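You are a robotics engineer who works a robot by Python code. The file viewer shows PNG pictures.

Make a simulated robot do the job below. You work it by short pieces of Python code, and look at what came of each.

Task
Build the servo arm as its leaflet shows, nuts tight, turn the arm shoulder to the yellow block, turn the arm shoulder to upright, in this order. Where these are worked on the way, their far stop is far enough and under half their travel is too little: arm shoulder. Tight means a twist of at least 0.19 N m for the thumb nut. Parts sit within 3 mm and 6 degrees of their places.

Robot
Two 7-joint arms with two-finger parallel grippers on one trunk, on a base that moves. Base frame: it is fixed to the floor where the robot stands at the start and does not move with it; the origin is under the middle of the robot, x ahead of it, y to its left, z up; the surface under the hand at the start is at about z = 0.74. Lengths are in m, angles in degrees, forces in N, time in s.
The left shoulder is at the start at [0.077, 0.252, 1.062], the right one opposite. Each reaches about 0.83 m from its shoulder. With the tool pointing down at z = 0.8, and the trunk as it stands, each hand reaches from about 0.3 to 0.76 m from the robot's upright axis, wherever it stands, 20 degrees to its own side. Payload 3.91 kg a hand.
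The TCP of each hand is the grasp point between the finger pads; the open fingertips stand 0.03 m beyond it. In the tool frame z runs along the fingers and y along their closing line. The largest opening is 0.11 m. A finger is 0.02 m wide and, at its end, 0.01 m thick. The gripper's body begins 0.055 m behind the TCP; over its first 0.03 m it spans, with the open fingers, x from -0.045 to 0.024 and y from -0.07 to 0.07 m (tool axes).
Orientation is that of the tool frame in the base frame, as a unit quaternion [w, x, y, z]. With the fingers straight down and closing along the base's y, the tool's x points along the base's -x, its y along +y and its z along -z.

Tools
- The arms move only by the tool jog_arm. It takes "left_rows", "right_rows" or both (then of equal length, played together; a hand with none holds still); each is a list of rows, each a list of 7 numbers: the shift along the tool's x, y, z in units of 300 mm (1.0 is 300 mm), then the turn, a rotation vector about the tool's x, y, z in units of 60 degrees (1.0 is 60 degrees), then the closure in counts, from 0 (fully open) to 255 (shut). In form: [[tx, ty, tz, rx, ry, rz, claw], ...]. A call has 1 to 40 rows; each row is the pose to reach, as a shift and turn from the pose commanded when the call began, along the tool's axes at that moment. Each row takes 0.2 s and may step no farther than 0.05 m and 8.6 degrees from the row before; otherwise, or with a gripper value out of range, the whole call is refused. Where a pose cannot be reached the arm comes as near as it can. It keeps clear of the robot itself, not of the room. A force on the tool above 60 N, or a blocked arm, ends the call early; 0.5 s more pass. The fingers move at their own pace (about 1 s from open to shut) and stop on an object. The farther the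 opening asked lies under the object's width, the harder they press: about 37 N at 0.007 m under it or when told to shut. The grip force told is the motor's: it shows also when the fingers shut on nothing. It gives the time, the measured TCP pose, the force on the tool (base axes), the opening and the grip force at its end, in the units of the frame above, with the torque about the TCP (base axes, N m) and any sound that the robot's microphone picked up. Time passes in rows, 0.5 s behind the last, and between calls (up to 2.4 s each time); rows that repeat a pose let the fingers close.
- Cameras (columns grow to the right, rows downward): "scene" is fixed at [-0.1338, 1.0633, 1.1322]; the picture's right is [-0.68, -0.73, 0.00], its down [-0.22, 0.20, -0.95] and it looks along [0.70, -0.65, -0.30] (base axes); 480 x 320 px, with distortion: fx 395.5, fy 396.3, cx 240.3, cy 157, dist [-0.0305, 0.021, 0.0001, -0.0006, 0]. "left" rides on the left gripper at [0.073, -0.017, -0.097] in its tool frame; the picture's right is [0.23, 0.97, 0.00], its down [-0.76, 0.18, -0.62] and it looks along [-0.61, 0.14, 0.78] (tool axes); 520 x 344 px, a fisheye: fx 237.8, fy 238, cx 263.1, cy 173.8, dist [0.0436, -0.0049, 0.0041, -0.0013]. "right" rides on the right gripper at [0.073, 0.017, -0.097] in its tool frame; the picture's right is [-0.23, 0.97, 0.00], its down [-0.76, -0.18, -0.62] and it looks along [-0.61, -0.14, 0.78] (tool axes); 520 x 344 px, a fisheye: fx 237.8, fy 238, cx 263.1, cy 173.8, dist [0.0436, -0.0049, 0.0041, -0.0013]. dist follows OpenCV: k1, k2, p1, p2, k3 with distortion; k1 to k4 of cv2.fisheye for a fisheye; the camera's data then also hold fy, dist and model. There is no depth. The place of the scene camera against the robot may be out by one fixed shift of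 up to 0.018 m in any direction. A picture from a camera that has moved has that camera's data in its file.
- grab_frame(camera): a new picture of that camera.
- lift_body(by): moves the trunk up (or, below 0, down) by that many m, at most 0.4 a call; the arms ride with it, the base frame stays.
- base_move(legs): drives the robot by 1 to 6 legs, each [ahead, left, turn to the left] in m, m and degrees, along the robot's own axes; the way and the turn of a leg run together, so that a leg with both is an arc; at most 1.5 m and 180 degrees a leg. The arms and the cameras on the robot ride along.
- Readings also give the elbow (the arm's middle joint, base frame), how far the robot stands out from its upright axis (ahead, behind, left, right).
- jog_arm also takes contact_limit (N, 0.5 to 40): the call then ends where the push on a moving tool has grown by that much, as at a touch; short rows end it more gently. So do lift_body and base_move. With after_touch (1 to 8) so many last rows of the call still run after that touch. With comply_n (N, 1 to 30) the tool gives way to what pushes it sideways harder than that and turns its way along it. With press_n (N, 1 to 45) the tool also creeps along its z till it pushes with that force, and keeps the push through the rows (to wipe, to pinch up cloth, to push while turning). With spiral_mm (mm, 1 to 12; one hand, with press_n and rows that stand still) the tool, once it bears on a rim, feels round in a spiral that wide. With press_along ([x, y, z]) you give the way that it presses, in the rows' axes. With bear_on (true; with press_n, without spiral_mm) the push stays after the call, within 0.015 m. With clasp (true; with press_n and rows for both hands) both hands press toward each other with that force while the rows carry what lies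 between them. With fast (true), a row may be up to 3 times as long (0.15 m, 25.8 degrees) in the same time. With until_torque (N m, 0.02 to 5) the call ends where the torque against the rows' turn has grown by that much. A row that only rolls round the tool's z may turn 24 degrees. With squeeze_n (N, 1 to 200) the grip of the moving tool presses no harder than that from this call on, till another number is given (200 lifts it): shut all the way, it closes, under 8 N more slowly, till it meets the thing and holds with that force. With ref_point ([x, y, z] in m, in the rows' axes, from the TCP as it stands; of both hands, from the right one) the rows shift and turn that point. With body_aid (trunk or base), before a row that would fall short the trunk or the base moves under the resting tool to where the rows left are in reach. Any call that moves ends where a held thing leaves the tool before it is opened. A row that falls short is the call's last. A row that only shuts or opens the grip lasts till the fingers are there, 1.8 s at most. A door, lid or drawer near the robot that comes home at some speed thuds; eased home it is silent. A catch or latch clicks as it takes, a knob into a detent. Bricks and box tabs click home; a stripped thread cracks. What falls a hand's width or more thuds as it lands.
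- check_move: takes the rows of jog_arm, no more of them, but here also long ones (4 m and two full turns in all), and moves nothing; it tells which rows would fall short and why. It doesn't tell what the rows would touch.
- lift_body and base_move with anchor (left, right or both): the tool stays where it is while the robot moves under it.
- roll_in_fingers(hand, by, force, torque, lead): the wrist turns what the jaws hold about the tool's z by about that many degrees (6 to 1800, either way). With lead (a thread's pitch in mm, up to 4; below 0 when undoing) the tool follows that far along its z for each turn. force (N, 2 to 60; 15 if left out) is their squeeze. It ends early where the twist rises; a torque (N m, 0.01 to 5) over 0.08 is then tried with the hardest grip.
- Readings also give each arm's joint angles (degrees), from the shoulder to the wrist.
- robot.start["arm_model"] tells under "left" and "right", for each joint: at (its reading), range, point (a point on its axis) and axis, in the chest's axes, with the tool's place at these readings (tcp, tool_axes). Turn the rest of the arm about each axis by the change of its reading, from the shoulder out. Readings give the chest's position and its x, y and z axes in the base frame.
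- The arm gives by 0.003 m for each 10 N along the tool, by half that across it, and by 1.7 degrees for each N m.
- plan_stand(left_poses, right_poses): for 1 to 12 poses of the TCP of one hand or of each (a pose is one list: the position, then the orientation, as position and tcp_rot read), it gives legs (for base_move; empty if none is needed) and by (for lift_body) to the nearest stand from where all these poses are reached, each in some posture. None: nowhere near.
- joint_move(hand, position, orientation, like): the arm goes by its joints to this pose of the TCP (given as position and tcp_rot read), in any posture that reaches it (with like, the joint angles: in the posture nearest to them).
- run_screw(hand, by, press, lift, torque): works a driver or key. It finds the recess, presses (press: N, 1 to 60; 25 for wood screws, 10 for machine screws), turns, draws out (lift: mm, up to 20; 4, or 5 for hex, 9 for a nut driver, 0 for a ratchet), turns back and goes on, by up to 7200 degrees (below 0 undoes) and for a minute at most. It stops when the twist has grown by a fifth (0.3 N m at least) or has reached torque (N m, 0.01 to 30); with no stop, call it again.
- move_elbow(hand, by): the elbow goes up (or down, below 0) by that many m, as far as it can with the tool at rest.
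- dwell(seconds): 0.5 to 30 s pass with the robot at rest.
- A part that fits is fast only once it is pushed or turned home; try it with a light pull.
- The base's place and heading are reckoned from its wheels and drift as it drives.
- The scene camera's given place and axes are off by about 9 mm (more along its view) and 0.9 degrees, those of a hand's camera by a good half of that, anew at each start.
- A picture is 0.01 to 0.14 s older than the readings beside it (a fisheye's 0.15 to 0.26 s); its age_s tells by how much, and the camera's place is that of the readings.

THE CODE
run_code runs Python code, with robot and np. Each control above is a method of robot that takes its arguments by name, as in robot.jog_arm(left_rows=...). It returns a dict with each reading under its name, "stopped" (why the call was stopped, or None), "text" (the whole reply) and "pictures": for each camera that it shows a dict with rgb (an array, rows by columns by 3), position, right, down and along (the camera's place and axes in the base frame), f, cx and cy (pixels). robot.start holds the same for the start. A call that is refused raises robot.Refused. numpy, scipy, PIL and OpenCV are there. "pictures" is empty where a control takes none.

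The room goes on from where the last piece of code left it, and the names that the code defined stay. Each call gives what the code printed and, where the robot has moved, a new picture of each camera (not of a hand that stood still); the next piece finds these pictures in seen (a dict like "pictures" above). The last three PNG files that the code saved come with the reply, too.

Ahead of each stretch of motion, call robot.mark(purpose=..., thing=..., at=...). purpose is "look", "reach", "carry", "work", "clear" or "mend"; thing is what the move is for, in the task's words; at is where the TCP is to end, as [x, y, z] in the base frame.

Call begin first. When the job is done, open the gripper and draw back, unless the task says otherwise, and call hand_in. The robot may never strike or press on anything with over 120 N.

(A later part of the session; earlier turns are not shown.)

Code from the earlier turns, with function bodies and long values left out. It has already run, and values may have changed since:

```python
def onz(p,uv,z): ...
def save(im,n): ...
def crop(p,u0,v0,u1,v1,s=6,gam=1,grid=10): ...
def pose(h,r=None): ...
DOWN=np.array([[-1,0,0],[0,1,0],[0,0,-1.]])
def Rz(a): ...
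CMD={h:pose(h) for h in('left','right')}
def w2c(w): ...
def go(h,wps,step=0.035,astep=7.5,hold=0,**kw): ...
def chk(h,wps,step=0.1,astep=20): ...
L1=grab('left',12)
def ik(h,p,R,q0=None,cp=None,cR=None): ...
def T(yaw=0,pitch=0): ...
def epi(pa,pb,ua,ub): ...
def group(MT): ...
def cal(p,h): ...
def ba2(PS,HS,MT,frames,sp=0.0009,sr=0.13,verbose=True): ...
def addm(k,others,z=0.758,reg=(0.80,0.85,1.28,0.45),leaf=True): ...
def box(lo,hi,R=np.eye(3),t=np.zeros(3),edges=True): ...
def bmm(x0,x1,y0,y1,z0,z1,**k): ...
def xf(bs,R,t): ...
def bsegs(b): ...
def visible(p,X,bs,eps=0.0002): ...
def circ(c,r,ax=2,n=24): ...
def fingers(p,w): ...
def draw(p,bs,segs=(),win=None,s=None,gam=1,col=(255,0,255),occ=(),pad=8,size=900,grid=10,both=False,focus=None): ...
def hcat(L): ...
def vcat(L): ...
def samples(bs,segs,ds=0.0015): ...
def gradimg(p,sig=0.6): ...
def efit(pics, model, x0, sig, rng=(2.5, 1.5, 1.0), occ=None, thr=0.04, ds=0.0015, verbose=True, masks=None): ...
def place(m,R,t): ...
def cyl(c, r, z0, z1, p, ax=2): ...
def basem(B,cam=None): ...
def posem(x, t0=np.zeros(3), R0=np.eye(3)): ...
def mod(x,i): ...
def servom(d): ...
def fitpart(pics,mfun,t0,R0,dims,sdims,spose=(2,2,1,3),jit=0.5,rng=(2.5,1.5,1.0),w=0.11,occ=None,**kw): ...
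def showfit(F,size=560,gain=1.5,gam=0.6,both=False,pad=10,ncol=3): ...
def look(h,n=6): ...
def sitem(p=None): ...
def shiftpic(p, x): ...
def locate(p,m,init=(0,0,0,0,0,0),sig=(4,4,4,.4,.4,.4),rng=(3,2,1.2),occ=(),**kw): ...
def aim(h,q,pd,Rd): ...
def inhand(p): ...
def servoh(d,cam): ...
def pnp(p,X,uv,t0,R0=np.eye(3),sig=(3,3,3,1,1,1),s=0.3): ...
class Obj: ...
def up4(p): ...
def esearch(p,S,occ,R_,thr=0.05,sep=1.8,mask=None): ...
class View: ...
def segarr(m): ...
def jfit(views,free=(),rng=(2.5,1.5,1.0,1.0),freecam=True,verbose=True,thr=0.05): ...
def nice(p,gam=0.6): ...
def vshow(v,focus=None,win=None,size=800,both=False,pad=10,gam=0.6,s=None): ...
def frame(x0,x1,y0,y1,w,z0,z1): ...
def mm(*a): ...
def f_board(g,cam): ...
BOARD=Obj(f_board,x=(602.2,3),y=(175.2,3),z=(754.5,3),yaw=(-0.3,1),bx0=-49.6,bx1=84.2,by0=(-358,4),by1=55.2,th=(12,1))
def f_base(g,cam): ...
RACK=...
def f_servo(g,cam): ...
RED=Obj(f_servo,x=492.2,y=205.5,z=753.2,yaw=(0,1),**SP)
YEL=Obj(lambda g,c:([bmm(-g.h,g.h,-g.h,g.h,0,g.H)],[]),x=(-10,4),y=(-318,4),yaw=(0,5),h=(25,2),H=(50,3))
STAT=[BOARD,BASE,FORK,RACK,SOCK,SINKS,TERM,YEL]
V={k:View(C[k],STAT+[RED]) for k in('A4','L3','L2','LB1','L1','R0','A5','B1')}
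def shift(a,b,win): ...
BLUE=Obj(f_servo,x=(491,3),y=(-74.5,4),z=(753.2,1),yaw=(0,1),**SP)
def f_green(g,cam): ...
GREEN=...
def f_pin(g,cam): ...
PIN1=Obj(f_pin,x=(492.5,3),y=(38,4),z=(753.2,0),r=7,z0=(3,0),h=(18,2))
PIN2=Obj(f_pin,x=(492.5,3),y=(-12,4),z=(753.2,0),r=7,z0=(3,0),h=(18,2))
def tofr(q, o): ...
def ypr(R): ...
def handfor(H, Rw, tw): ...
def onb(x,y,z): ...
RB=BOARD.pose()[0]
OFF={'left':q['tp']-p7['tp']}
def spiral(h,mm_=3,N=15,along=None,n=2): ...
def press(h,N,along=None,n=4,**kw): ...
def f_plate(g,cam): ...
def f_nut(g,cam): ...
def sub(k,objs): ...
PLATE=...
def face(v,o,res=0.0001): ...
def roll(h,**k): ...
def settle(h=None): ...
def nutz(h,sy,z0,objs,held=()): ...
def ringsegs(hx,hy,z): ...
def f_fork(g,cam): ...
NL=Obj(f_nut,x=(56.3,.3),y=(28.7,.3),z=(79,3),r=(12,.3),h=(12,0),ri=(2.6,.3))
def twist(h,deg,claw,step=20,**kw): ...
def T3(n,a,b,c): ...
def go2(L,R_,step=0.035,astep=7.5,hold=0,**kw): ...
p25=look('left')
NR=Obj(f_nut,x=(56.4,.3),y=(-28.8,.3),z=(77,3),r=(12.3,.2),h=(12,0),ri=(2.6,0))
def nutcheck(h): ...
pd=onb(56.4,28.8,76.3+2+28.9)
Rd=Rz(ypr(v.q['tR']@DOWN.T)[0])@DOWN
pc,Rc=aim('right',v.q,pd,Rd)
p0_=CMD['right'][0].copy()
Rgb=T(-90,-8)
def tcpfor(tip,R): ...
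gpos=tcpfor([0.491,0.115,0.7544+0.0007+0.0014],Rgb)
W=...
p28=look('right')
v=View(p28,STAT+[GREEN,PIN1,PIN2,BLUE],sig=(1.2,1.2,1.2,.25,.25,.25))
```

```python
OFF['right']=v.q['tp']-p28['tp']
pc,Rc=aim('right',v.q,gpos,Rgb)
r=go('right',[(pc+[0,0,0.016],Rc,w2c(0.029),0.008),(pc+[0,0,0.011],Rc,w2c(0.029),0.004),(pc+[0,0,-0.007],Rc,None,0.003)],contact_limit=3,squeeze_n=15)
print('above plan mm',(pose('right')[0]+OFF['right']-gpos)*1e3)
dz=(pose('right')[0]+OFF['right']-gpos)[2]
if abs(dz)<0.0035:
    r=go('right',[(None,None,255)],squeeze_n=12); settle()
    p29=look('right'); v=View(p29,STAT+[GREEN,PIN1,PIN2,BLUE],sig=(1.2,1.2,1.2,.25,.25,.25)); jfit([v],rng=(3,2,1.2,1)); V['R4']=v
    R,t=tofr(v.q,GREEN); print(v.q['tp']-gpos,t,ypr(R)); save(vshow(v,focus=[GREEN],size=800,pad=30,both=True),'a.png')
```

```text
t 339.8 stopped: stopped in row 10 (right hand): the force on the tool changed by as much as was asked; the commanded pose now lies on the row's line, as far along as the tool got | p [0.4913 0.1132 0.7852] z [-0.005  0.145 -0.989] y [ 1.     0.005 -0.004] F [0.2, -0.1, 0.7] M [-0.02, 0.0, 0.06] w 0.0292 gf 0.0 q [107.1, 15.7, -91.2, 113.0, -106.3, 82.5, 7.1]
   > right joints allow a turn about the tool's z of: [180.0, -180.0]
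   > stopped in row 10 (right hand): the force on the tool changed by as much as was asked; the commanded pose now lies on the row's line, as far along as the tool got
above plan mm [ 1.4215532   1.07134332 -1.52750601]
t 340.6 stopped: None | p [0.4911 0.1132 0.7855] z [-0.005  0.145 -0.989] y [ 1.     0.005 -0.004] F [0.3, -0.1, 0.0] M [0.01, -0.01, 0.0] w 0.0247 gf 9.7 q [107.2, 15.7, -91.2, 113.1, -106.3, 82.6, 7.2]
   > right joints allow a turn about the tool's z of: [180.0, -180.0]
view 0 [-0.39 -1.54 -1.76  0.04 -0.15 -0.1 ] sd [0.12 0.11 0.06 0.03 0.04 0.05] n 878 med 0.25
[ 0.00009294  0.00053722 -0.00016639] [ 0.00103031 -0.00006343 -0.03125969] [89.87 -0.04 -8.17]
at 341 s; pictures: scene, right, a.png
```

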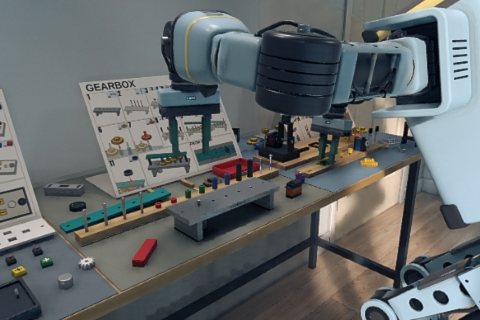

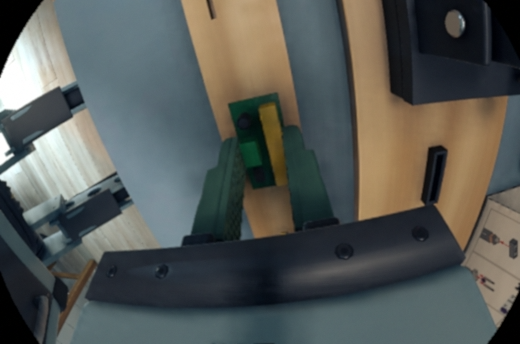

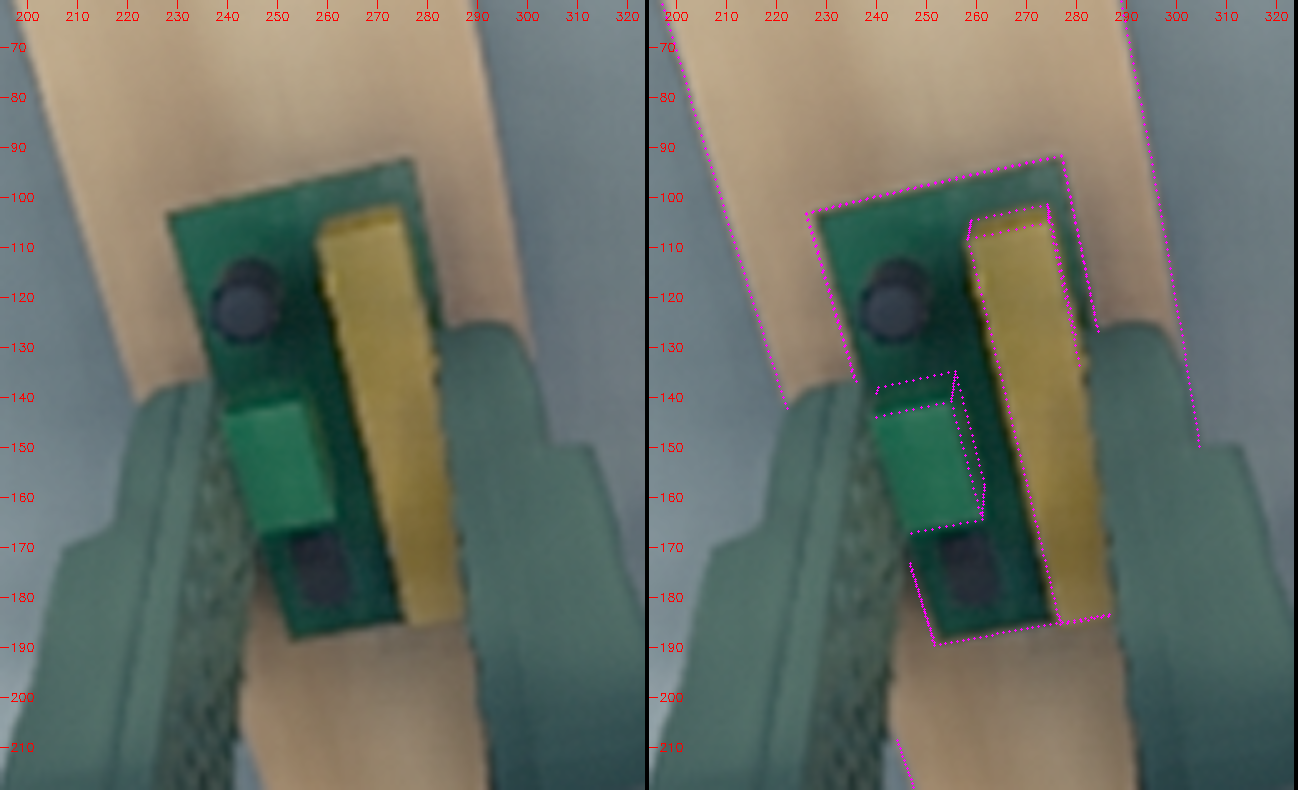

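```python
GREEN.set(t=(1.6,.1),z=(753.0,.5))
ks=['R3','R4','L4','L7','L8','L14','R0','L1','L3']
jfit([V[k] for k in ks],[GREEN],rng=(2,1.5,1,1))
R,t=tofr(V['R4'].q,GREEN); print(t,ypr(R))
def holdobj(o,R,t):
    h=Obj(o.fn,**{k:(v,0) for k,v in o.v.items()}); y,p,r_=ypr(R); h.set(x=(t[0]*1e3,.7),y=(t[1]*1e3,.4),z=(t[2]*1e3,.7),yaw=(y,.7),pitch=(p,.7),roll=(r_,.7)); return h
GRH=holdobj(GREEN,R,t)
pg,Rg=handfor(GRH,RB,onb(10.1,-105.3,8.1)); print(pg,ypr(Rg@DOWN.T))
robot.mark(purpose='carry',thing='green board',at=list(map(float,pg)))
pc=CMD['right'][0].copy()
r=go('right',[(pc+[0,0,0.002],None,None,0.002),(pc+[0,0,0.018],None,None,0.005),(pc+[0.01,-0.01,0.04],None,None),(pg+[-0.02,0,0.035],Rg,None),(pg+[0,0,0.016],Rg,None,0.015)],hold=2,squeeze_n=35)
p30=look('right')
vh=View(inhand(p30),[GRH]); jfit([vh],[GRH],freecam=False,rng=(2,1,1))
BUILT=[RED,PLATE,NL,NR]
v=View(p30,STAT+BUILT+[PIN1,PIN2,BLUE],sig=(1.2,1.2,1.2,.25,.25,.25),held=[GRH]); jfit([v],rng=(3,2,1.2,1)); V['R5']=v
pg,Rg=handfor(GRH,RB,onb(10.1,-105.3,8.1))
print(v.q['tp']-pg,ypr(v.q['tR']@Rg.T))
save(hcat([vshow(v,win=[140,0,380,220],s=4),vshow(vh,size=800,pad=15)]),'a.png')
```

```text
x=491.02(0.0) y=114.92(0.0) z=753.05(0.1) yaw=-0.02(0.1) hx=15.00(0.0) hy=30.86(0.0) t=1.55(0.1) yx0=3.20(0.1) yx1=12.50(0.1) yhy=25.87(0.0) yh=9.92(0.1) gx0=-12.70(0.1) gx1=-2.95(0.1) gy0=-8.09(0.1) gy1=7.84(0.1) gh=11.01(0.1)
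view 0 [ 0.96 -0.79 -1.88 -0.07 -0.14 -0.23] sd [0.14 0.11 0.08 0.03 0.04 0.04] n 941 med 0.13
view 1 [-0.53 -1.65 -1.67  0.1  -0.15 -0.1 ] sd [0.13 0.12 0.06 0.03 0.04 0.05] n 818 med 0.25
view 2 [ 4.27  3.64  5.03 -1.59  0.63 -0.4 ] sd [0.15 0.13 0.15 0.02 0.05 0.03] n 1302 med 0.13
view 3 [ 1.01  0.81  0.43  0.04  0.21 -0.11] sd [0.13 0.12 0.12 0.02 0.05 0.04] n 878 med 0.13
view 4 [-0.09  0.33  0.39 -0.04  0.09 -0.09] sd [0.22 0.17 0.19 0.02 0.06 0.04] n 1064 med 0.13
view 5 [ 0.23  1.33 -0.8   0.03  0.   -0.05] sd [0.18 0.14 0.2  0.03 0.08 0.03] n 616 med 0.13
view 6 [ 0.16 -0.68 -0.08  0.14  0.12 -0.05] sd [0.4  0.58 0.3  0.04 0.07 0.07] n 971 med 0.13
view 7 [-0.39 -0.98 -0.75  0.01  0.11 -0.05] sd [0.47 0.3  0.44 0.03 0.07 0.05] n 719 med 0.12
view 8 [-0.84 -0.89  0.91  0.16  0.08  0.2 ] sd [0.13 0.13 0.12 0.03 0.03 0.03] n 1089 med 0.13
[ 0.00107747  0.0000368  -0.03206983] [89.72 -0.06 -8.18]
[0.61105262 0.06587879 0.79536448] [-89.86   8.18  -0.02]
t 343.7 stopped: None | p [0.6109 0.0651 0.8109] z [-0.     0.138 -0.99 ] y [1.    0.006 0.   ] F [-0.1, 0.2, 0.3] M [-0.01, -0.01, -0.01] w 0.0242 gf 36.1 q [110.4, 20.2, -85.9, 95.4, -98.9, 83.3, -15.7]
   > right joints allow a turn about the tool's z of: [190.0, -150.0]
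   x=1.27(0.2) y=0.11(0.1) z=-32.29(0.2) yaw=89.81(0.2) pitch=-1.24(0.4) roll=-8.52(0.3)
view 0 [-0. -0.  0. -0.  0. -0.] sd [0. 0. 0. 0. 0. 0.] n 198 med 0.17
view 0 [-0.68 -0.28 -0.71  0.11 -0.15 -0.11] sd [0.14 0.09 0.15 0.03 0.05 0.04] n 549 med 0.2
[-0.00048027 -0.0011266   0.01533521] [ 0.05 -1.35 -0.69]
at 344 s; pictures: scene, right, a.png
```

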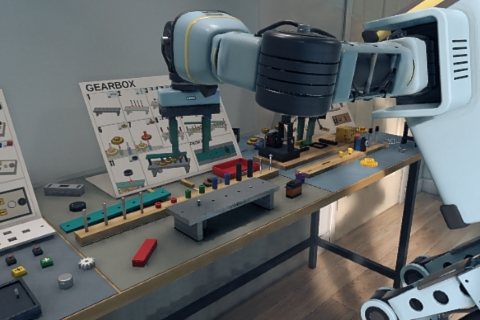

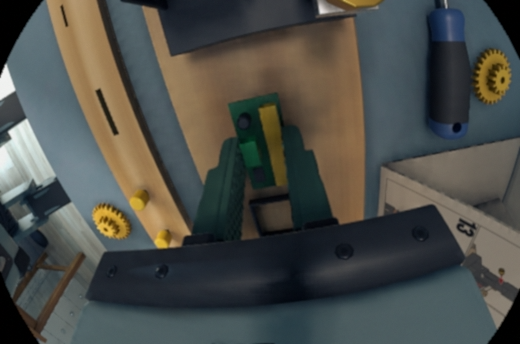

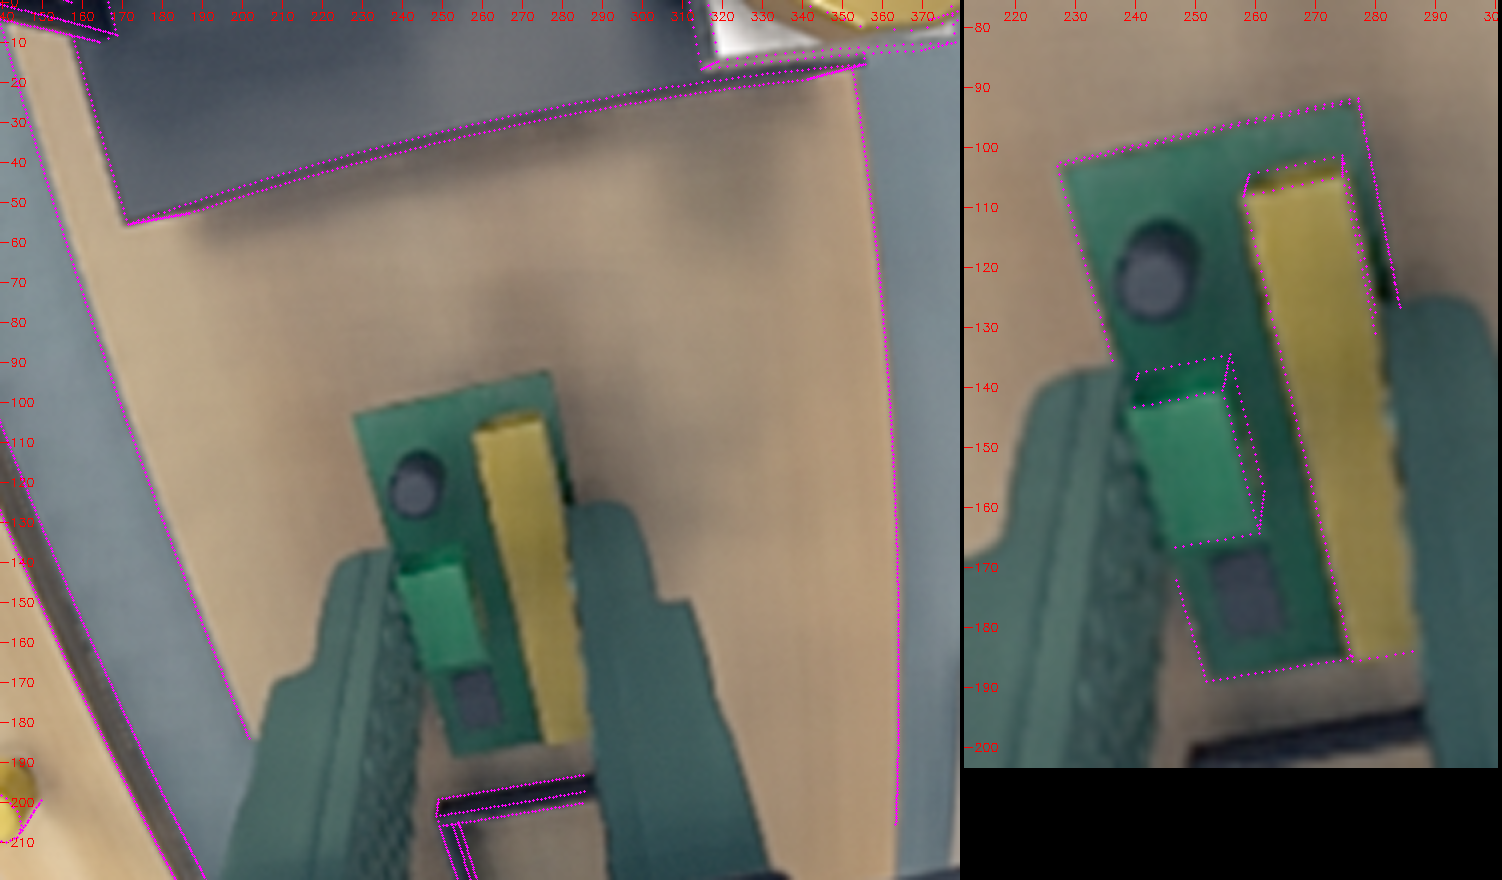

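```python
SL=Obj(lambda g,c:([],ringsegs(g.hx,g.hy,0)),x=(491,2),y=(115,3),z=(753,0),hx=(3,1),hy=(20,2))
w=View(v.p,[SL],x=v.x); jfit([w],[SL],freecam=False,rng=(3,2,1))
GRH.set(pitch=-0.3,roll=-8.3,yaw=89.8)
pg,Rg=handfor(GRH,RB,onb(10.1,-105.3,8.1))
OFF['right']=v.q['tp']-p30['tp']
pc,Rc=aim('right',v.q,pg,Rg); print(pc-CMD['right'][0])
assert abs(SL.v['x']-491)<1.5 and abs(SL.v['y']-115)<1.5
r=go('right',[(pc+[0,0,0.010],Rc,None,0.003),(pc+[0,0,-0.005],Rc,None,0.003)],contact_limit=4)
print('above goal mm',(pose('right')[0]+OFF['right']-pg)*1e3)
```

```text
x=491.11(0.1) y=114.84(0.2) hx=2.73(0.1) hy=20.15(0.2)
view 0 [-0.68 -0.28 -0.71  0.11 -0.15 -0.11] sd [0. 0. 0. 0. 0. 0.] n 62 med 0.02
[-0.00005201  0.00124883 -0.01531688]
t 345.6 stopped: stopped in row 7 (right hand): the force on the tool changed by as much as was asked; the commanded pose now lies on the row's line, as far along as the tool got | p [0.6093 0.0668 0.7977] z [-0.001  0.148 -0.989] y [ 1.    -0.001 -0.002] F [-1.4, -0.4, -0.9] M [-0.09, -0.2, 0.05] w 0.0242 gf 35.3 q [109.1, 20.1, -86.4, 94.9, -100.0, 82.1, -15.7]
   > right joints allow a turn about the tool's z of: [190.0, -150.0]
   > heard: snap
   > stopped in row 7 (right hand): the force on the tool changed by as much as was asked; the commanded pose now lies on the row's line, as far along as the tool got
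above goal mm [-2.09407743  0.31457435  1.4595308 ]
at 346 s; pictures: scene, right
```

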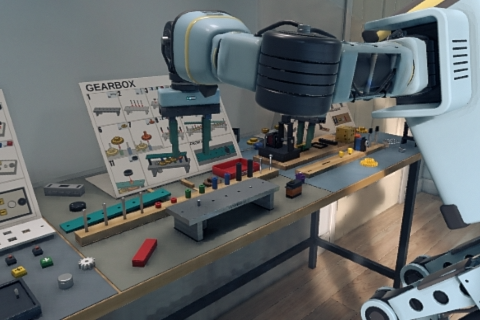

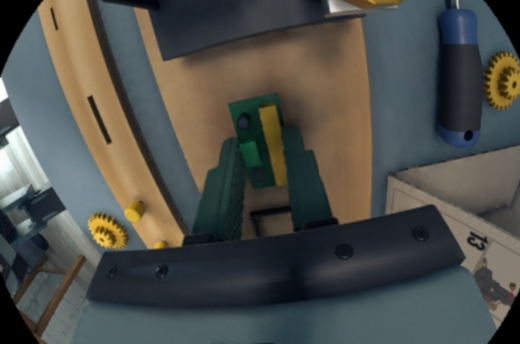

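```python
def home(h,N=12,d=(0,0,-1),dist=0.012):
    p0=CMD[h][0].copy(); r=go(h,[(p0+np.array(d)*dist,None,None,0.003)],contact_limit=N); print('moved mm',np.round((pose(h)[0]-p0)*1e3,1)); return r
def tug(h,N=3,d=(0,0,1),dist=0.006):
    p0=CMD[h][0].copy(); r=go(h,[(p0+np.array(d)*dist,None,None,0.002)],contact_limit=N); print('moved mm',np.round((pose(h)[0]-p0)*1e3,1)); return r
robot.mark(purpose='work',thing='green board',at=list(map(float,pg)))
r=home('right',12); r=tug('right',3)
p31=look('right'); v=View(p31,STAT+BUILT+[PIN1,PIN2,BLUE],sig=(1.5,1.5,1.5,.25,.25,.25),held=[GRH]); jfit([v],rng=(3,2,1.2,1),verbose=False)
def heldsite(v,H):
    R,t=H.pose(); M=v.q['tR']@DOWN; Rw=M@R; tw=v.q['tp']+M@t; Rb,tb=BOARD.pose(); print('held part in site',np.round(Rb.T@(tw-tb)*1e3,1),ypr(Rb.T@Rw)); return Rb.T@Rw,Rb.T@(tw-tb)
_=heldsite(v,GRH)
```

```text
t 346.9 stopped: stopped in row 4 (right hand): the force on the tool changed by as much as was asked; the commanded pose now lies on the row's line, as far along as the tool got | p [0.6092 0.0668 0.7977] z [-0.001  0.148 -0.989] y [ 1.    -0.001 -0.002] F [-2.3, -1.0, -0.1] M [-0.09, -0.35, -0.01] w 0.0242 gf 35.7 q [109.0, 20.1, -86.3, 94.9, -100.0, 82.1, -15.8]
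   > right joints allow a turn about the tool's z of: [190.0, -150.0]
   > stopped in row 4 (right hand): the force on the tool changed by as much as was asked; the commanded pose now lies on the row's line, as far along as the tool got
moved mm [-0.1  0.   0. ]
t 347.9 stopped: stopped in row 2 (right hand): the force on the tool changed by as much as was asked; the commanded pose now lies on the row's line, as far along as the tool got | p [0.6092 0.0668 0.7977] z [-0.001  0.148 -0.989] y [ 1.    -0.001 -0.002] F [-0.3, -0.2, 0.2] M [0.01, 0.0, -0.02] w 0.0242 gf 35.8 q [109.0, 20.1, -86.3, 95.0, -100.1, 82.1, -15.7]
   > right joints allow a turn about the tool's z of: [190.0, -150.0]
   > stopped in row 2 (right hand): the force on the tool changed by as much as was asked; the commanded pose now lies on the row's line, as far along as the tool got
moved mm [0. 0. 0.]
held part in site [   9.9 -105.1    9.7] [-0.06 -0.14 -0.17]
at 348 s; pictures: scene
```

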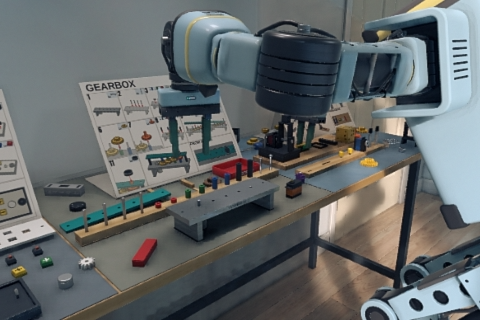

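```python
GREEN.parent=BOARD; GREEN.set(x=9.9,y=-105.1,z=(9.5,1),yaw=0); BUILT.append(GREEN)
for k in V:
    if k!='R5': V[k].objs=[o for o in V[k].objs if o is not GREEN]
f_box=lambda g,c:([bmm(-g.hx,g.hx,-g.hy,g.hy,0,g.h)],[])
SINK=Obj(f_box,x=(464.5,2),y=(-244.4,2),z=(740.8,0),yaw=(61.5,2),hx=(22.3,.7),hy=(18.1,.7),h=(20.5,1.5))
vs=[sub(k,[SINK]) for k in('A5','B1','R0','R1')]; jfit(vs,[SINK],freecam=False,rng=(1.5,1,1))
im1=hcat([vshow(w,size=440) for w in vs])
V['L19']=View(p25,[]); q=V['L19'].q
print(np.round(onz(V['L1'].q,[[431.5,105],[459,94.3],[462,102],[436,112]],0.753),4))
save(hcat([crop(nice(p25),335,0,420,60,10),crop(nice(L1),420,85,475,125,14)]),'b.png'); save(im1,'a.png')
```

```text
x=464.57(0.1) y=-244.60(0.1) yaw=62.23(0.2) hx=22.30(0.1) hy=18.39(0.1) h=19.34(0.3)
view 0 [-0.15  0.52 -1.56  0.18 -0.22 -0.18] sd [0. 0. 0. 0. 0. 0.] n 79 med 0.26
view 1 [ 0.78  0.25 -0.04  0.11  0.21 -0.1 ] sd [0. 0. 0. 0. 0. 0.] n 77 med 0.24
view 2 [ 0.16 -0.68 -0.08  0.14  0.12 -0.05] sd [0. 0. 0. 0. 0. 0.] n 45 med 0.37
view 3 [ 0.55 -0.44 -1.2   0.12  0.05 -0.26] sd [0. 0. 0. 0. 0. 0.] n 117 med 0.13
[[0.4442 0.7213 0.753 ]
 [0.3987 0.7768 0.753 ]
 [0.4095 0.7963 0.753 ]
 [0.4533 0.7416 0.753 ]]
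at 348 s; pictures: b.png, a.png
```

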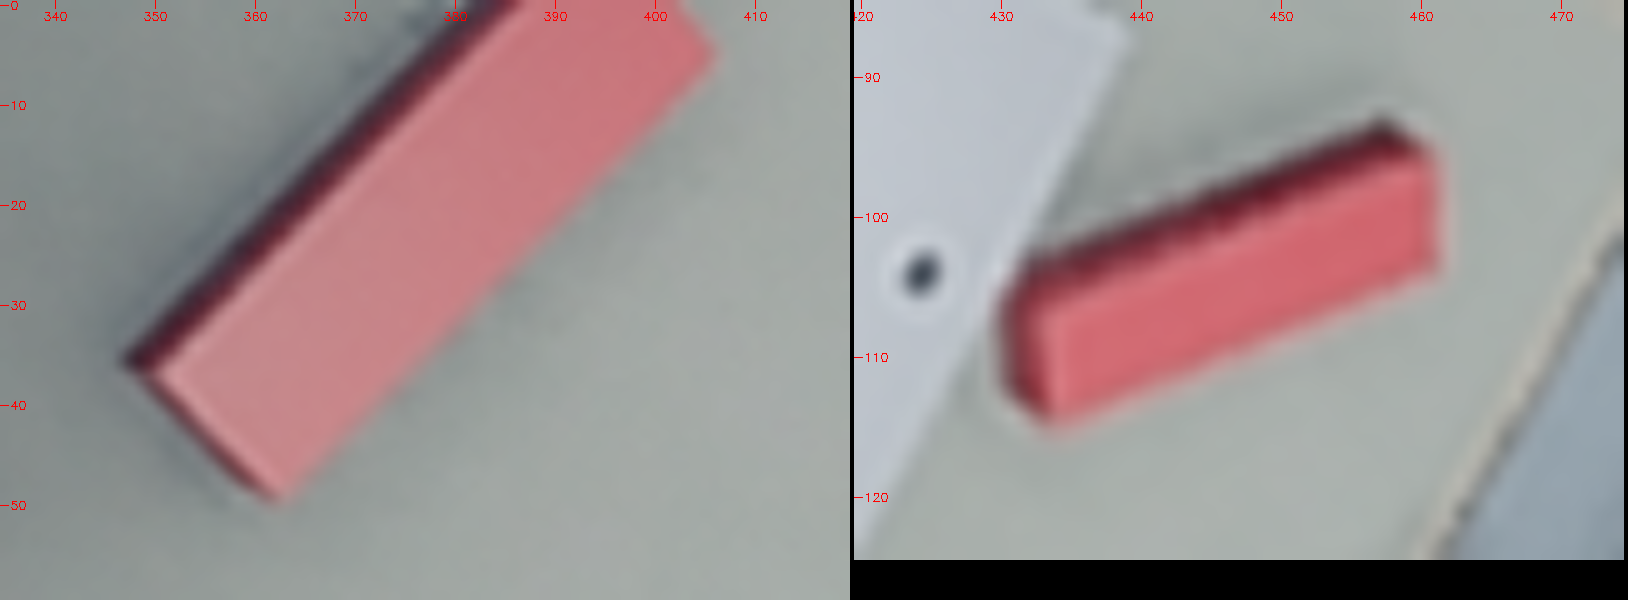

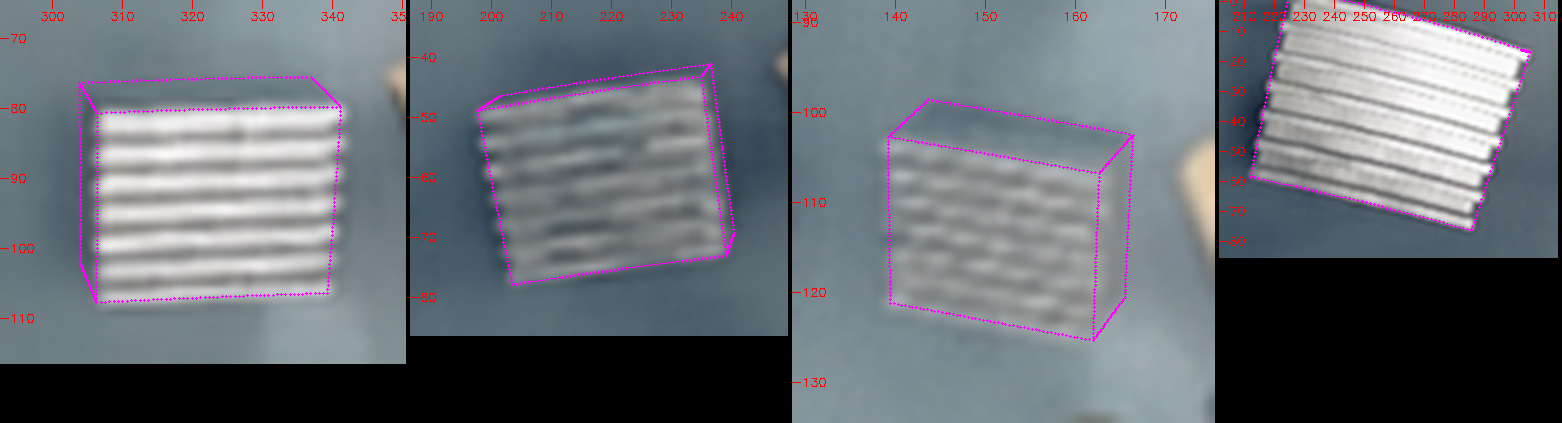

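```python
STRIP=Obj(f_box,x=(427,3),y=(759,3),z=(740.8,0),yaw=(-51,3),hx=(36.5,1.5),hy=(10,1),h=(13,1.5))
vs=[View(V['L19'].p,[STRIP]),sub('L1',[STRIP]),sub('LB1',[STRIP])]; jfit(vs,[STRIP],freecam=False,rng=(3,2,1,1))
save(hcat([vshow(w,size=500) for w in vs]),'a.png')
for pit in(0,12):
    print(pit); chk('left',[([0.427,0.759,0.80],T(-51,pit),None),([0.427,0.759,0.772],None,None),([0.43,0.72,0.87],None,None),([0.47,0.3,0.88],T(-20,pit),None),([0.55,0.02,0.87],T(0,pit),None),([0.611,-0.067,0.83],T(0,pit),None),([0.611,-0.067,0.785],None,None)],0.06,10)
    print(ik('left',[0.611,-0.067,0.785],T(0,pit),q0=[115,-15,-88,60,85,-88,70]))
```

```text
x=429.82(0.1) y=761.23(0.3) yaw=-50.03(0.2) hx=37.47(0.2) hy=10.37(0.1) h=12.33(0.3)
view 0 [-0. -0. -0.  0.  0. -0.] sd [0. 0. 0. 0. 0. 0.] n 98 med 0.01
view 1 [-0.39 -0.98 -0.75  0.01  0.11 -0.05] sd [0. 0. 0. 0. 0. 0.] n 58 med 0.13
view 2 [-1.27 -1.14 -1.33  0.02 -0.04 -0.02] sd [0. 0. 0. 0. 0. 0.] n 69 med 0.01
0
left hand would fall short: row 19, 20, 21, 22, 23 (row 19: the arm would meet the other arm; short by 0.008 m and 1.0 degrees; no clear posture reaches the last pose from here; it does with the base -0.071 m ahead and -0.071 to the left and the trunk moved by -0.15; with body_aid the robot looks for a place from which the rows are in reach)
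(array([112., -17., -92.,  55.,  81., -85.,  72.]), 0.0)
12
left hand would fall short: row 14, 15, 20, 21, 22, 23 (row 14: joint 4 at its end (1 is at the shoulder); short by 0.053 m and 4.0 degrees; no clear posture reaches the last pose from here; it does with the base 0.1 m ahead and 0.0 to the left; it does with the tool turned by [0.0, -30.0, 0.0] degrees about the base axes; with body_aid the robot looks for a place from which the rows are in reach)
(array([113., -14., -96.,  66.,  72., -81.,  83.]), 0.0)
at 348 s; pictures: scene, a.png
```

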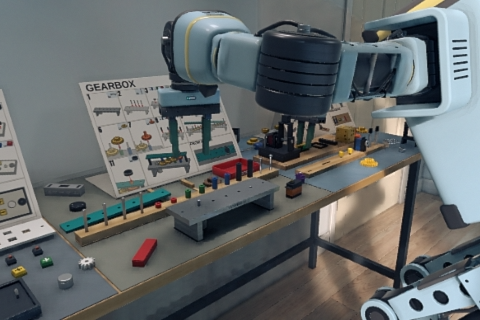

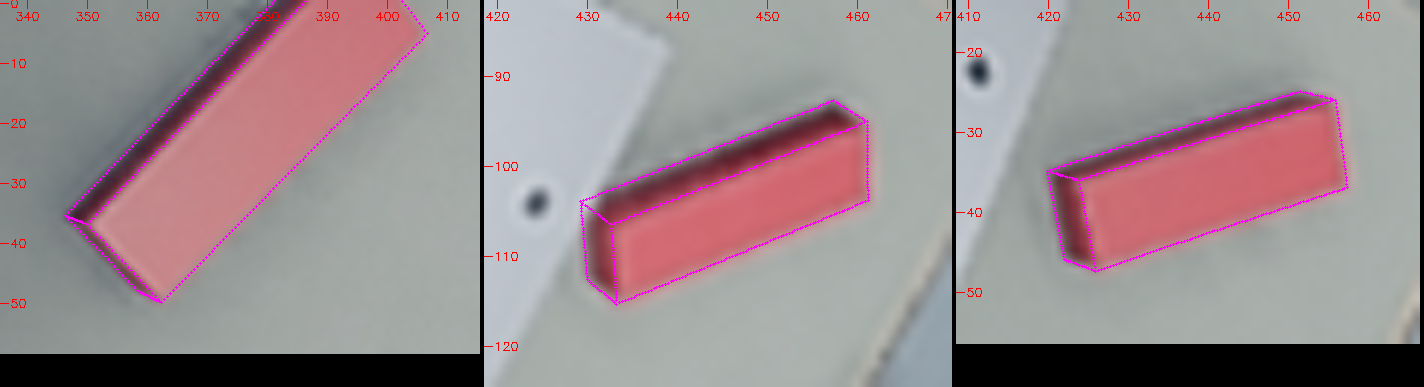

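```python
pc=CMD['right'][0].copy()
robot.mark(purpose='clear',thing='green board',at=list(map(float,pc+[0,0,0.04])))
r=go('right',[(pc,None,w2c(0.033)),(pc+[0,0,0.04],None,w2c(0.04),0.02)])
robot.mark(purpose='reach',thing='heat sink',at=[0.4646,-0.2446,0.779])
Rs=T(62.2-180); Rst=T(-50)
r=go2([([0.44,0.74,0.87],T(-45),None,0.015),([0.4298,0.7612,0.805],Rst,w2c(0.04),0.012)],[([0.58,-0.04,0.885],T(-98,-3),w2c(0.055)),([0.49,-0.2,0.885],T(-113),None),([0.4646,-0.2446,0.85],Rs,None),([0.4646,-0.2446,0.812],Rs,None,0.02)],hold=2)
p32=look('right'); p33=look('left')
v=View(p32,[BOARD,RACK,YEL,SINK],sig=(1.2,1.2,1.2,.25,.25,.25)); SINK.v0=dict(SINK.v); SINK.sd.update(x=.5,y=.5,yaw=.7,hx=.2,hy=.2,h=.4); jfit([v],[SINK],rng=(3,2,1.2,1)); V['R6']=v
vl=View(p33,[STRIP],sig=(.3,.3,.3,.1,.1,.1)); STRIP.v0=dict(STRIP.v); jfit([vl,vs[0]],[STRIP],rng=(3,2,1.2,1)); V['L20']=vl
print(v.q['tp'],ypr(v.q['tR']@DOWN.T),vl.q['tp'])
save(hcat([vshow(v,focus=[SINK],size=700,pad=40),vshow(vl,size=700,pad=30)]),'a.png')
```

```text
t 349.1 stopped: None | p [0.6101 0.0669 0.8381] z [-0.004  0.151 -0.989] y [ 1.     0.    -0.004] F [0.2, -0.3, -0.2] M [0.0, 0.02, 0.0] w 0.0404 gf 0.1 q [112.2, 20.3, -83.6, 96.1, -96.5, 85.5, -15.1]
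   > right joints allow a turn about the tool's z of: [190.0, -150.0]
t 352.5 stopped: None | p [0.4352 0.7611 0.8028] z [ 0.003 -0.004 -1.   ] y [ 0.771  0.637 -0.   ] F [-0.7, 0.9, -0.4] M [0.01, 0.0, 0.03] w 0.0401 gf 0.1 q [102.1, 101.8, -87.3, 90.6, 94.4, -73.1, -62.0]
   > left joints allow a turn about the tool's z of: [110.0, -230.0]
   > right joints allow a turn about the tool's z of: [170.0, -160.0]
t 352.5 stopped: None | p [ 0.4672 -0.2458  0.8135] z [-0.008  0.005 -1.   ] y [ 0.886 -0.463 -0.009] F [-1.0, -0.4, 1.2] M [-0.01, 0.0, 0.03] w 0.0551 gf 0.0 q [104.6, 78.9, -84.4, 134.9, -100.1, 84.2, -6.2]
   > left joints allow a turn about the tool's z of: [110.0, -230.0]
   > right joints allow a turn about the tool's z of: [170.0, -160.0]
   x=463.90(0.2) y=-245.23(0.2) yaw=62.29(0.2) hx=22.22(0.1) hy=18.32(0.1) h=19.59(0.4)
view 0 [-1.33 -0.78 -0.22  0.17 -0.08 -0.1 ] sd [0.52 0.54 0.41 0.13 0.18 0.19] n 230 med 0.12
   x=430.86(0.5) y=761.83(0.5) yaw=-50.06(0.2) hx=37.56(0.2) hy=10.33(0.1) h=13.15(0.4)
view 0 [-0.02 -0.02 -0.02 -0.01 -0.01 -0.03] sd [0.3 0.3 0.3 0.1 0.1 0.1] n 245 med 0.13
view 1 [0.84 0.73 0.83 0.01 0.01 0.  ] sd [1.4  1.57 1.83 0.29 0.26 0.25] n 99 med 0.12
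[ 0.46720513 -0.24615559  0.81289676] [-117.49   -0.01   -0.33] [0.4344285  0.76174555 0.80396874]
at 353 s; pictures: scene, right, left, a.png
```

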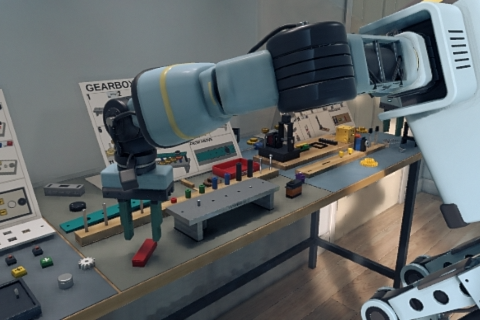

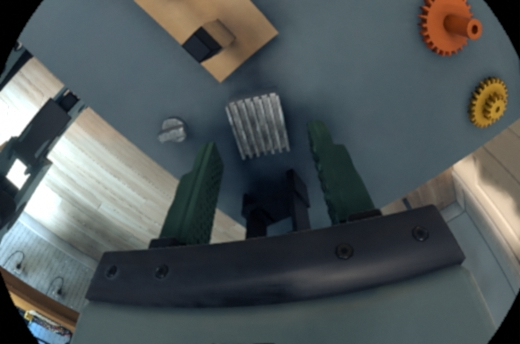

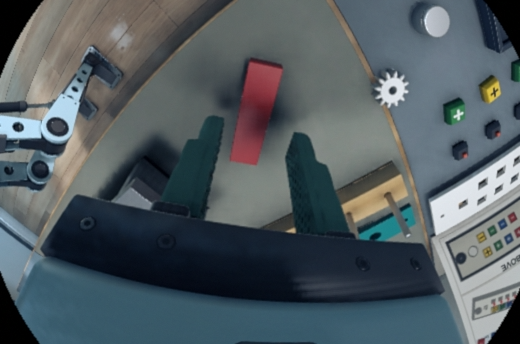

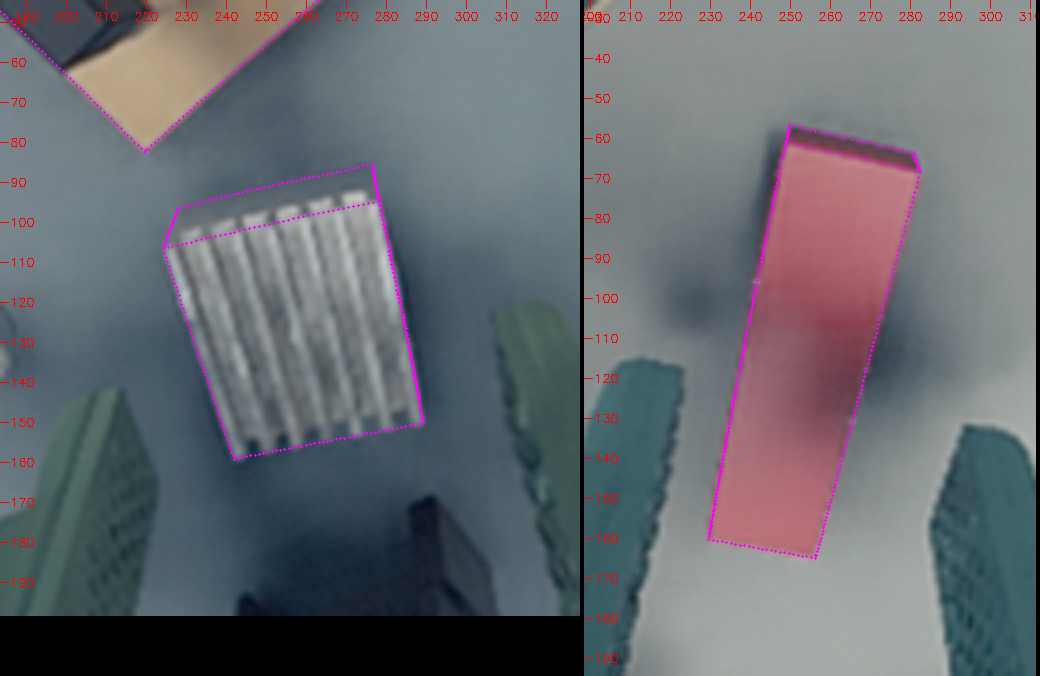

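```python
def wp(o): return o.pose()[1]
pr_,Rr_=aim('right',v.q,[wp(SINK)[0],wp(SINK)[1],0.7795],T(SINK.v['yaw']-180))
pl_,Rl_=aim('left',vl.q,[wp(STRIP)[0],wp(STRIP)[1],0.7725],T(STRIP.v['yaw']))
r=go2([(pl_+[0,0,0.012],Rl_,w2c(0.033),0.012),(pl_,Rl_,w2c(0.03),0.006)],[(pr_+[0,0,0.012],Rr_,w2c(0.048),0.012),(pr_,Rr_,w2c(0.046),0.006)],hold=1)
r=go2([(None,None,255)],[(None,None,255)],squeeze_n=12); settle()
p34=look('right'); p35=look('left')
v=View(p34,[BOARD,RACK,YEL,SINK],sig=(1.2,1.2,1.2,.25,.25,.25)); SINK.set(**{k:SINK.v[k] for k in SINK.v}); SINK.sd.update(hx=0,hy=0,h=0); jfit([v],[SINK],rng=(3,2,1.2,1))
SKH=holdobj(SINK,*tofr(v.q,SINK)); print(SKH)
vl=View(p35,[STRIP],sig=(.3,.3,.6,.1,.1,.1)); STRIP.v0=dict(STRIP.v); STRIP.sd.update(hx=.1,hy=.1,h=.3); jfit([vl],[STRIP],rng=(3,2,1.2,1))
STH=holdobj(STRIP,*tofr(vl.q,STRIP)); print(STH)
save(hcat([vshow(v,focus=[SINK],size=700,pad=30),vshow(vl,size=700,pad=30)]),'a.png')
```

```text
t 354.0 stopped: None | p [0.4302 0.7615 0.7702] z [-0.006  0.001 -1.   ] y [ 0.765  0.644 -0.004] F [0.7, 0.2, -0.4] M [-0.02, 0.01, 0.02] w 0.0302 gf 0.1 q [100.2, 100.6, -90.5, 89.7, 94.3, -68.2, -61.4]
   > left joints allow a turn about the tool's z of: [110.0, -230.0]
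   > right joints allow a turn about the tool's z of: [170.0, -160.0]
t 354.0 stopped: None | p [ 0.4626 -0.2442  0.7795] z [-0.003 -0.002 -1.   ] y [ 0.882 -0.472 -0.002] F [-0.2, 0.3, 0.2] M [0.0, 0.01, -0.01] w 0.0462 gf 0.0 q [103.5, 78.1, -89.6, 134.4, -105.4, 80.1, -4.4]
   > left joints allow a turn about the tool's z of: [110.0, -230.0]
   > right joints allow a turn about the tool's z of: [170.0, -160.0]
t 355.2 stopped: None | p [0.4302 0.7615 0.7704] z [-0.006  0.001 -1.   ] y [ 0.765  0.644 -0.004] F [-0.1, 0.7, -0.5] M [0.04, 0.01, 0.04] w 0.0208 gf 11.2 q [100.2, 100.6, -90.5, 89.8, 94.3, -68.2, -61.4]
   > left joints allow a turn about the tool's z of: [110.0, -230.0]
   > right joints allow a turn about the tool's z of: [170.0, -160.0]
t 355.2 stopped: None | p [ 0.4631 -0.2446  0.7796] z [-0.003 -0.002 -1.   ] y [ 0.882 -0.472 -0.002] F [0.1, 0.1, 0.2] M [0.0, 0.01, 0.01] w 0.0357 gf 10.4 q [103.5, 78.1, -89.6, 134.3, -105.4, 80.1, -4.6]
   > left joints allow a turn about the tool's z of: [110.0, -230.0]
   > right joints allow a turn about the tool's z of: [170.0, -160.0]
   x=463.55(0.2) y=-245.32(0.1) yaw=62.13(0.3)
view 0 [ 0.28 -1.79 -1.36  0.14 -0.    0.08] sd [0.4  0.34 0.25 0.12 0.18 0.15] n 175 med 0.12
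x=0.02 y=-0.20 z=-38.48 yaw=-179.85 hx=22.22 hy=18.32 h=19.59 pitch=-0.06 roll=-0.24
   x=429.53(0.4) y=762.06(0.4) yaw=-49.81(0.2) hx=37.50(0.1) hy=10.39(0.1) h=13.24(0.2)
view 0 [ 0.01 -0.    0.44  0.   -0.05 -0.05] sd [0.3  0.3  0.39 0.1  0.1  0.1 ] n 146 med 0.13
x=-0.34 y=-0.07 z=-30.56 yaw=0.06 hx=37.50 hy=10.39 h=13.24 pitch=-0.10 roll=0.18
at 356 s; pictures: scene, right, left, a.png
```

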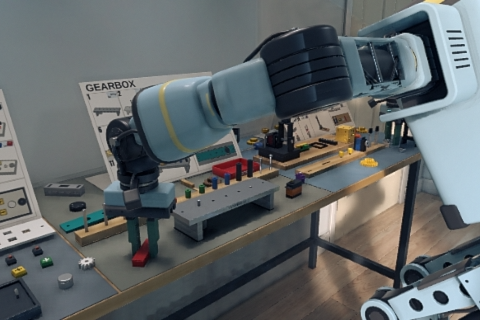

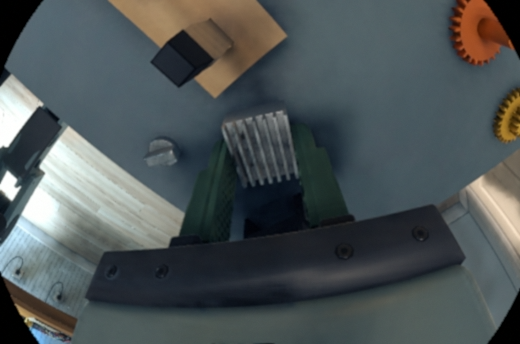

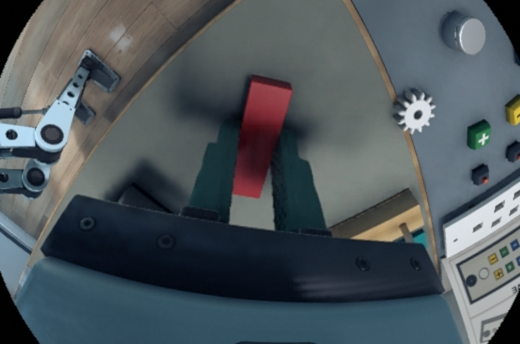

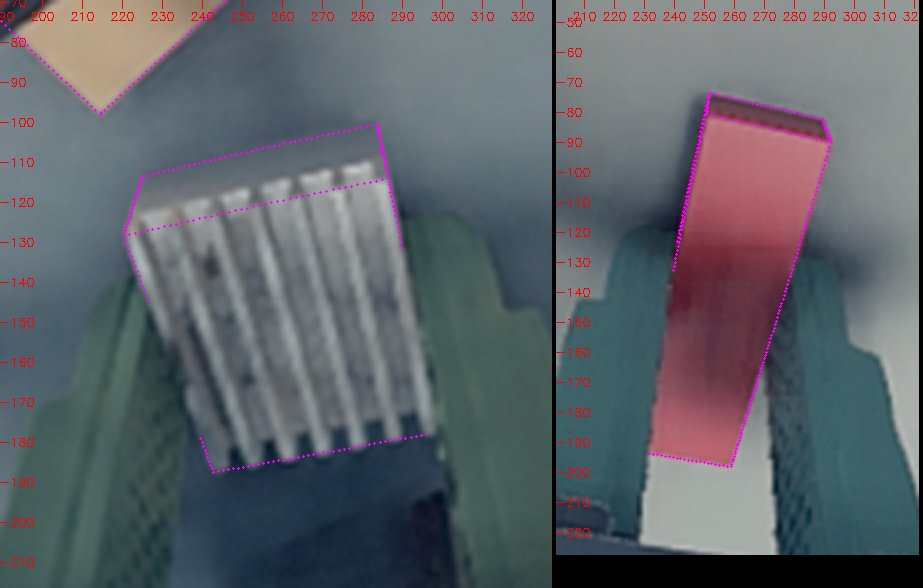

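```python
def sync(h):
    # take the measured pose as the commanded one (hand free, at rest)
    CMD[h]=pose(h)
sync('left');sync('right')
pg,Rg=handfor(SKH,RB,onb(10.1,-185.3,0)); print(pg)
robot.mark(purpose='carry',thing='heat sink',at=list(map(float,pg)))
a=CMD['right'][0].copy(); b=CMD['left'][0].copy()
r=go2([(b+[0,0,0.015],None,None,0.008),(b+[0,0,0.09],None,None),([0.47,0.62,0.90],T(-35),None),([0.51,0.47,0.90],T(-18),None)],[(a+[0,0,0.015],None,None,0.008),(a+[0,0,0.095],None,None),([0.54,-0.14,0.88],T(-150),None),([0.603,-0.025,0.86],T(-177),None),(pg+[0,0,0.035],Rg,None),(pg+[0,0,0.013],Rg,None,0.012)],hold=2,squeeze_n=35)
def locate_held(h,H,objs=None,refit=True,name=None):
    p=look(h)
    vh=View(inhand(p),[H])
    if refit: jfit([vh],[H],freecam=False,rng=(2,1,1))
    v=View(p,objs or (STAT+BUILT+REST),sig=(1.2,1.2,1.2,.25,.25,.25),held=[H]); jfit([v],rng=(3,2,1.2,1)); OFF[h]=v.q['tp']-pose(h)[0]
    if name: V[name]=v
    return v,vh
REST=[PIN1,PIN2,BLUE]
SKH.sd.update(yaw=.3,pitch=.3,roll=.2)
v,vh=locate_held('right',SKH,name='R7')
pg,Rg=handfor(SKH,RB,onb(10.1,-185.3,0)); print(v.q['tp']-pg,ypr(v.q['tR']@Rg.T))
save(hcat([vshow(v,win=[100,0,420,230],s=4),vshow(vh,size=600,pad=15)]),'a.png')
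```

```text
[ 0.61098112 -0.01098757  0.79384741]
t 359.8 stopped: None | p [0.5085 0.4686 0.9012] z [ 0.005  0.003 -1.   ] y [0.308 0.951 0.005] F [0.0, -0.5, -0.1] M [0.0, -0.03, 0.01] w 0.0201 gf 35.4 q [113.4, 80.3, -74.5, 125.6, 92.4, -96.2, 27.4]
   > left joints allow a turn about the tool's z of: [200.0, -140.0]
   > right joints allow a turn about the tool's z of: [100.0, -240.0]
t 359.8 stopped: None | p [ 0.6097 -0.01    0.8066] z [-0.002  0.004 -1.   ] y [-0.002 -1.    -0.004] F [1.4, 0.6, -0.8] M [0.01, -0.01, -0.02] w 0.0351 gf 36.0 q [110.8, 28.2, -86.4, 100.6, -100.1, 89.8, 72.1]
   > left joints allow a turn about the tool's z of: [200.0, -140.0]
   > right joints allow a turn about the tool's z of: [100.0, -240.0]
   x=-1.12(0.2) y=-0.04(0.1) z=-38.31(0.3) yaw=-179.84(0.2) pitch=0.08(0.3) roll=-0.33(0.2)
view 0 [ 0. -0. -0. -0. -0. -0.] sd [0. 0. 0. 0. 0. 0.] n 97 med 0.12
view 0 [-0.04 -1.05 -1.2   0.15  0.1  -0.14] sd [0.08 0.09 0.07 0.01 0.03 0.02] n 1700 med 0.27
[-0.00042761  0.00045294  0.01281899] [ 0.27  0.34 -0.16]
at 360 s; pictures: scene, right, left, a.png
```

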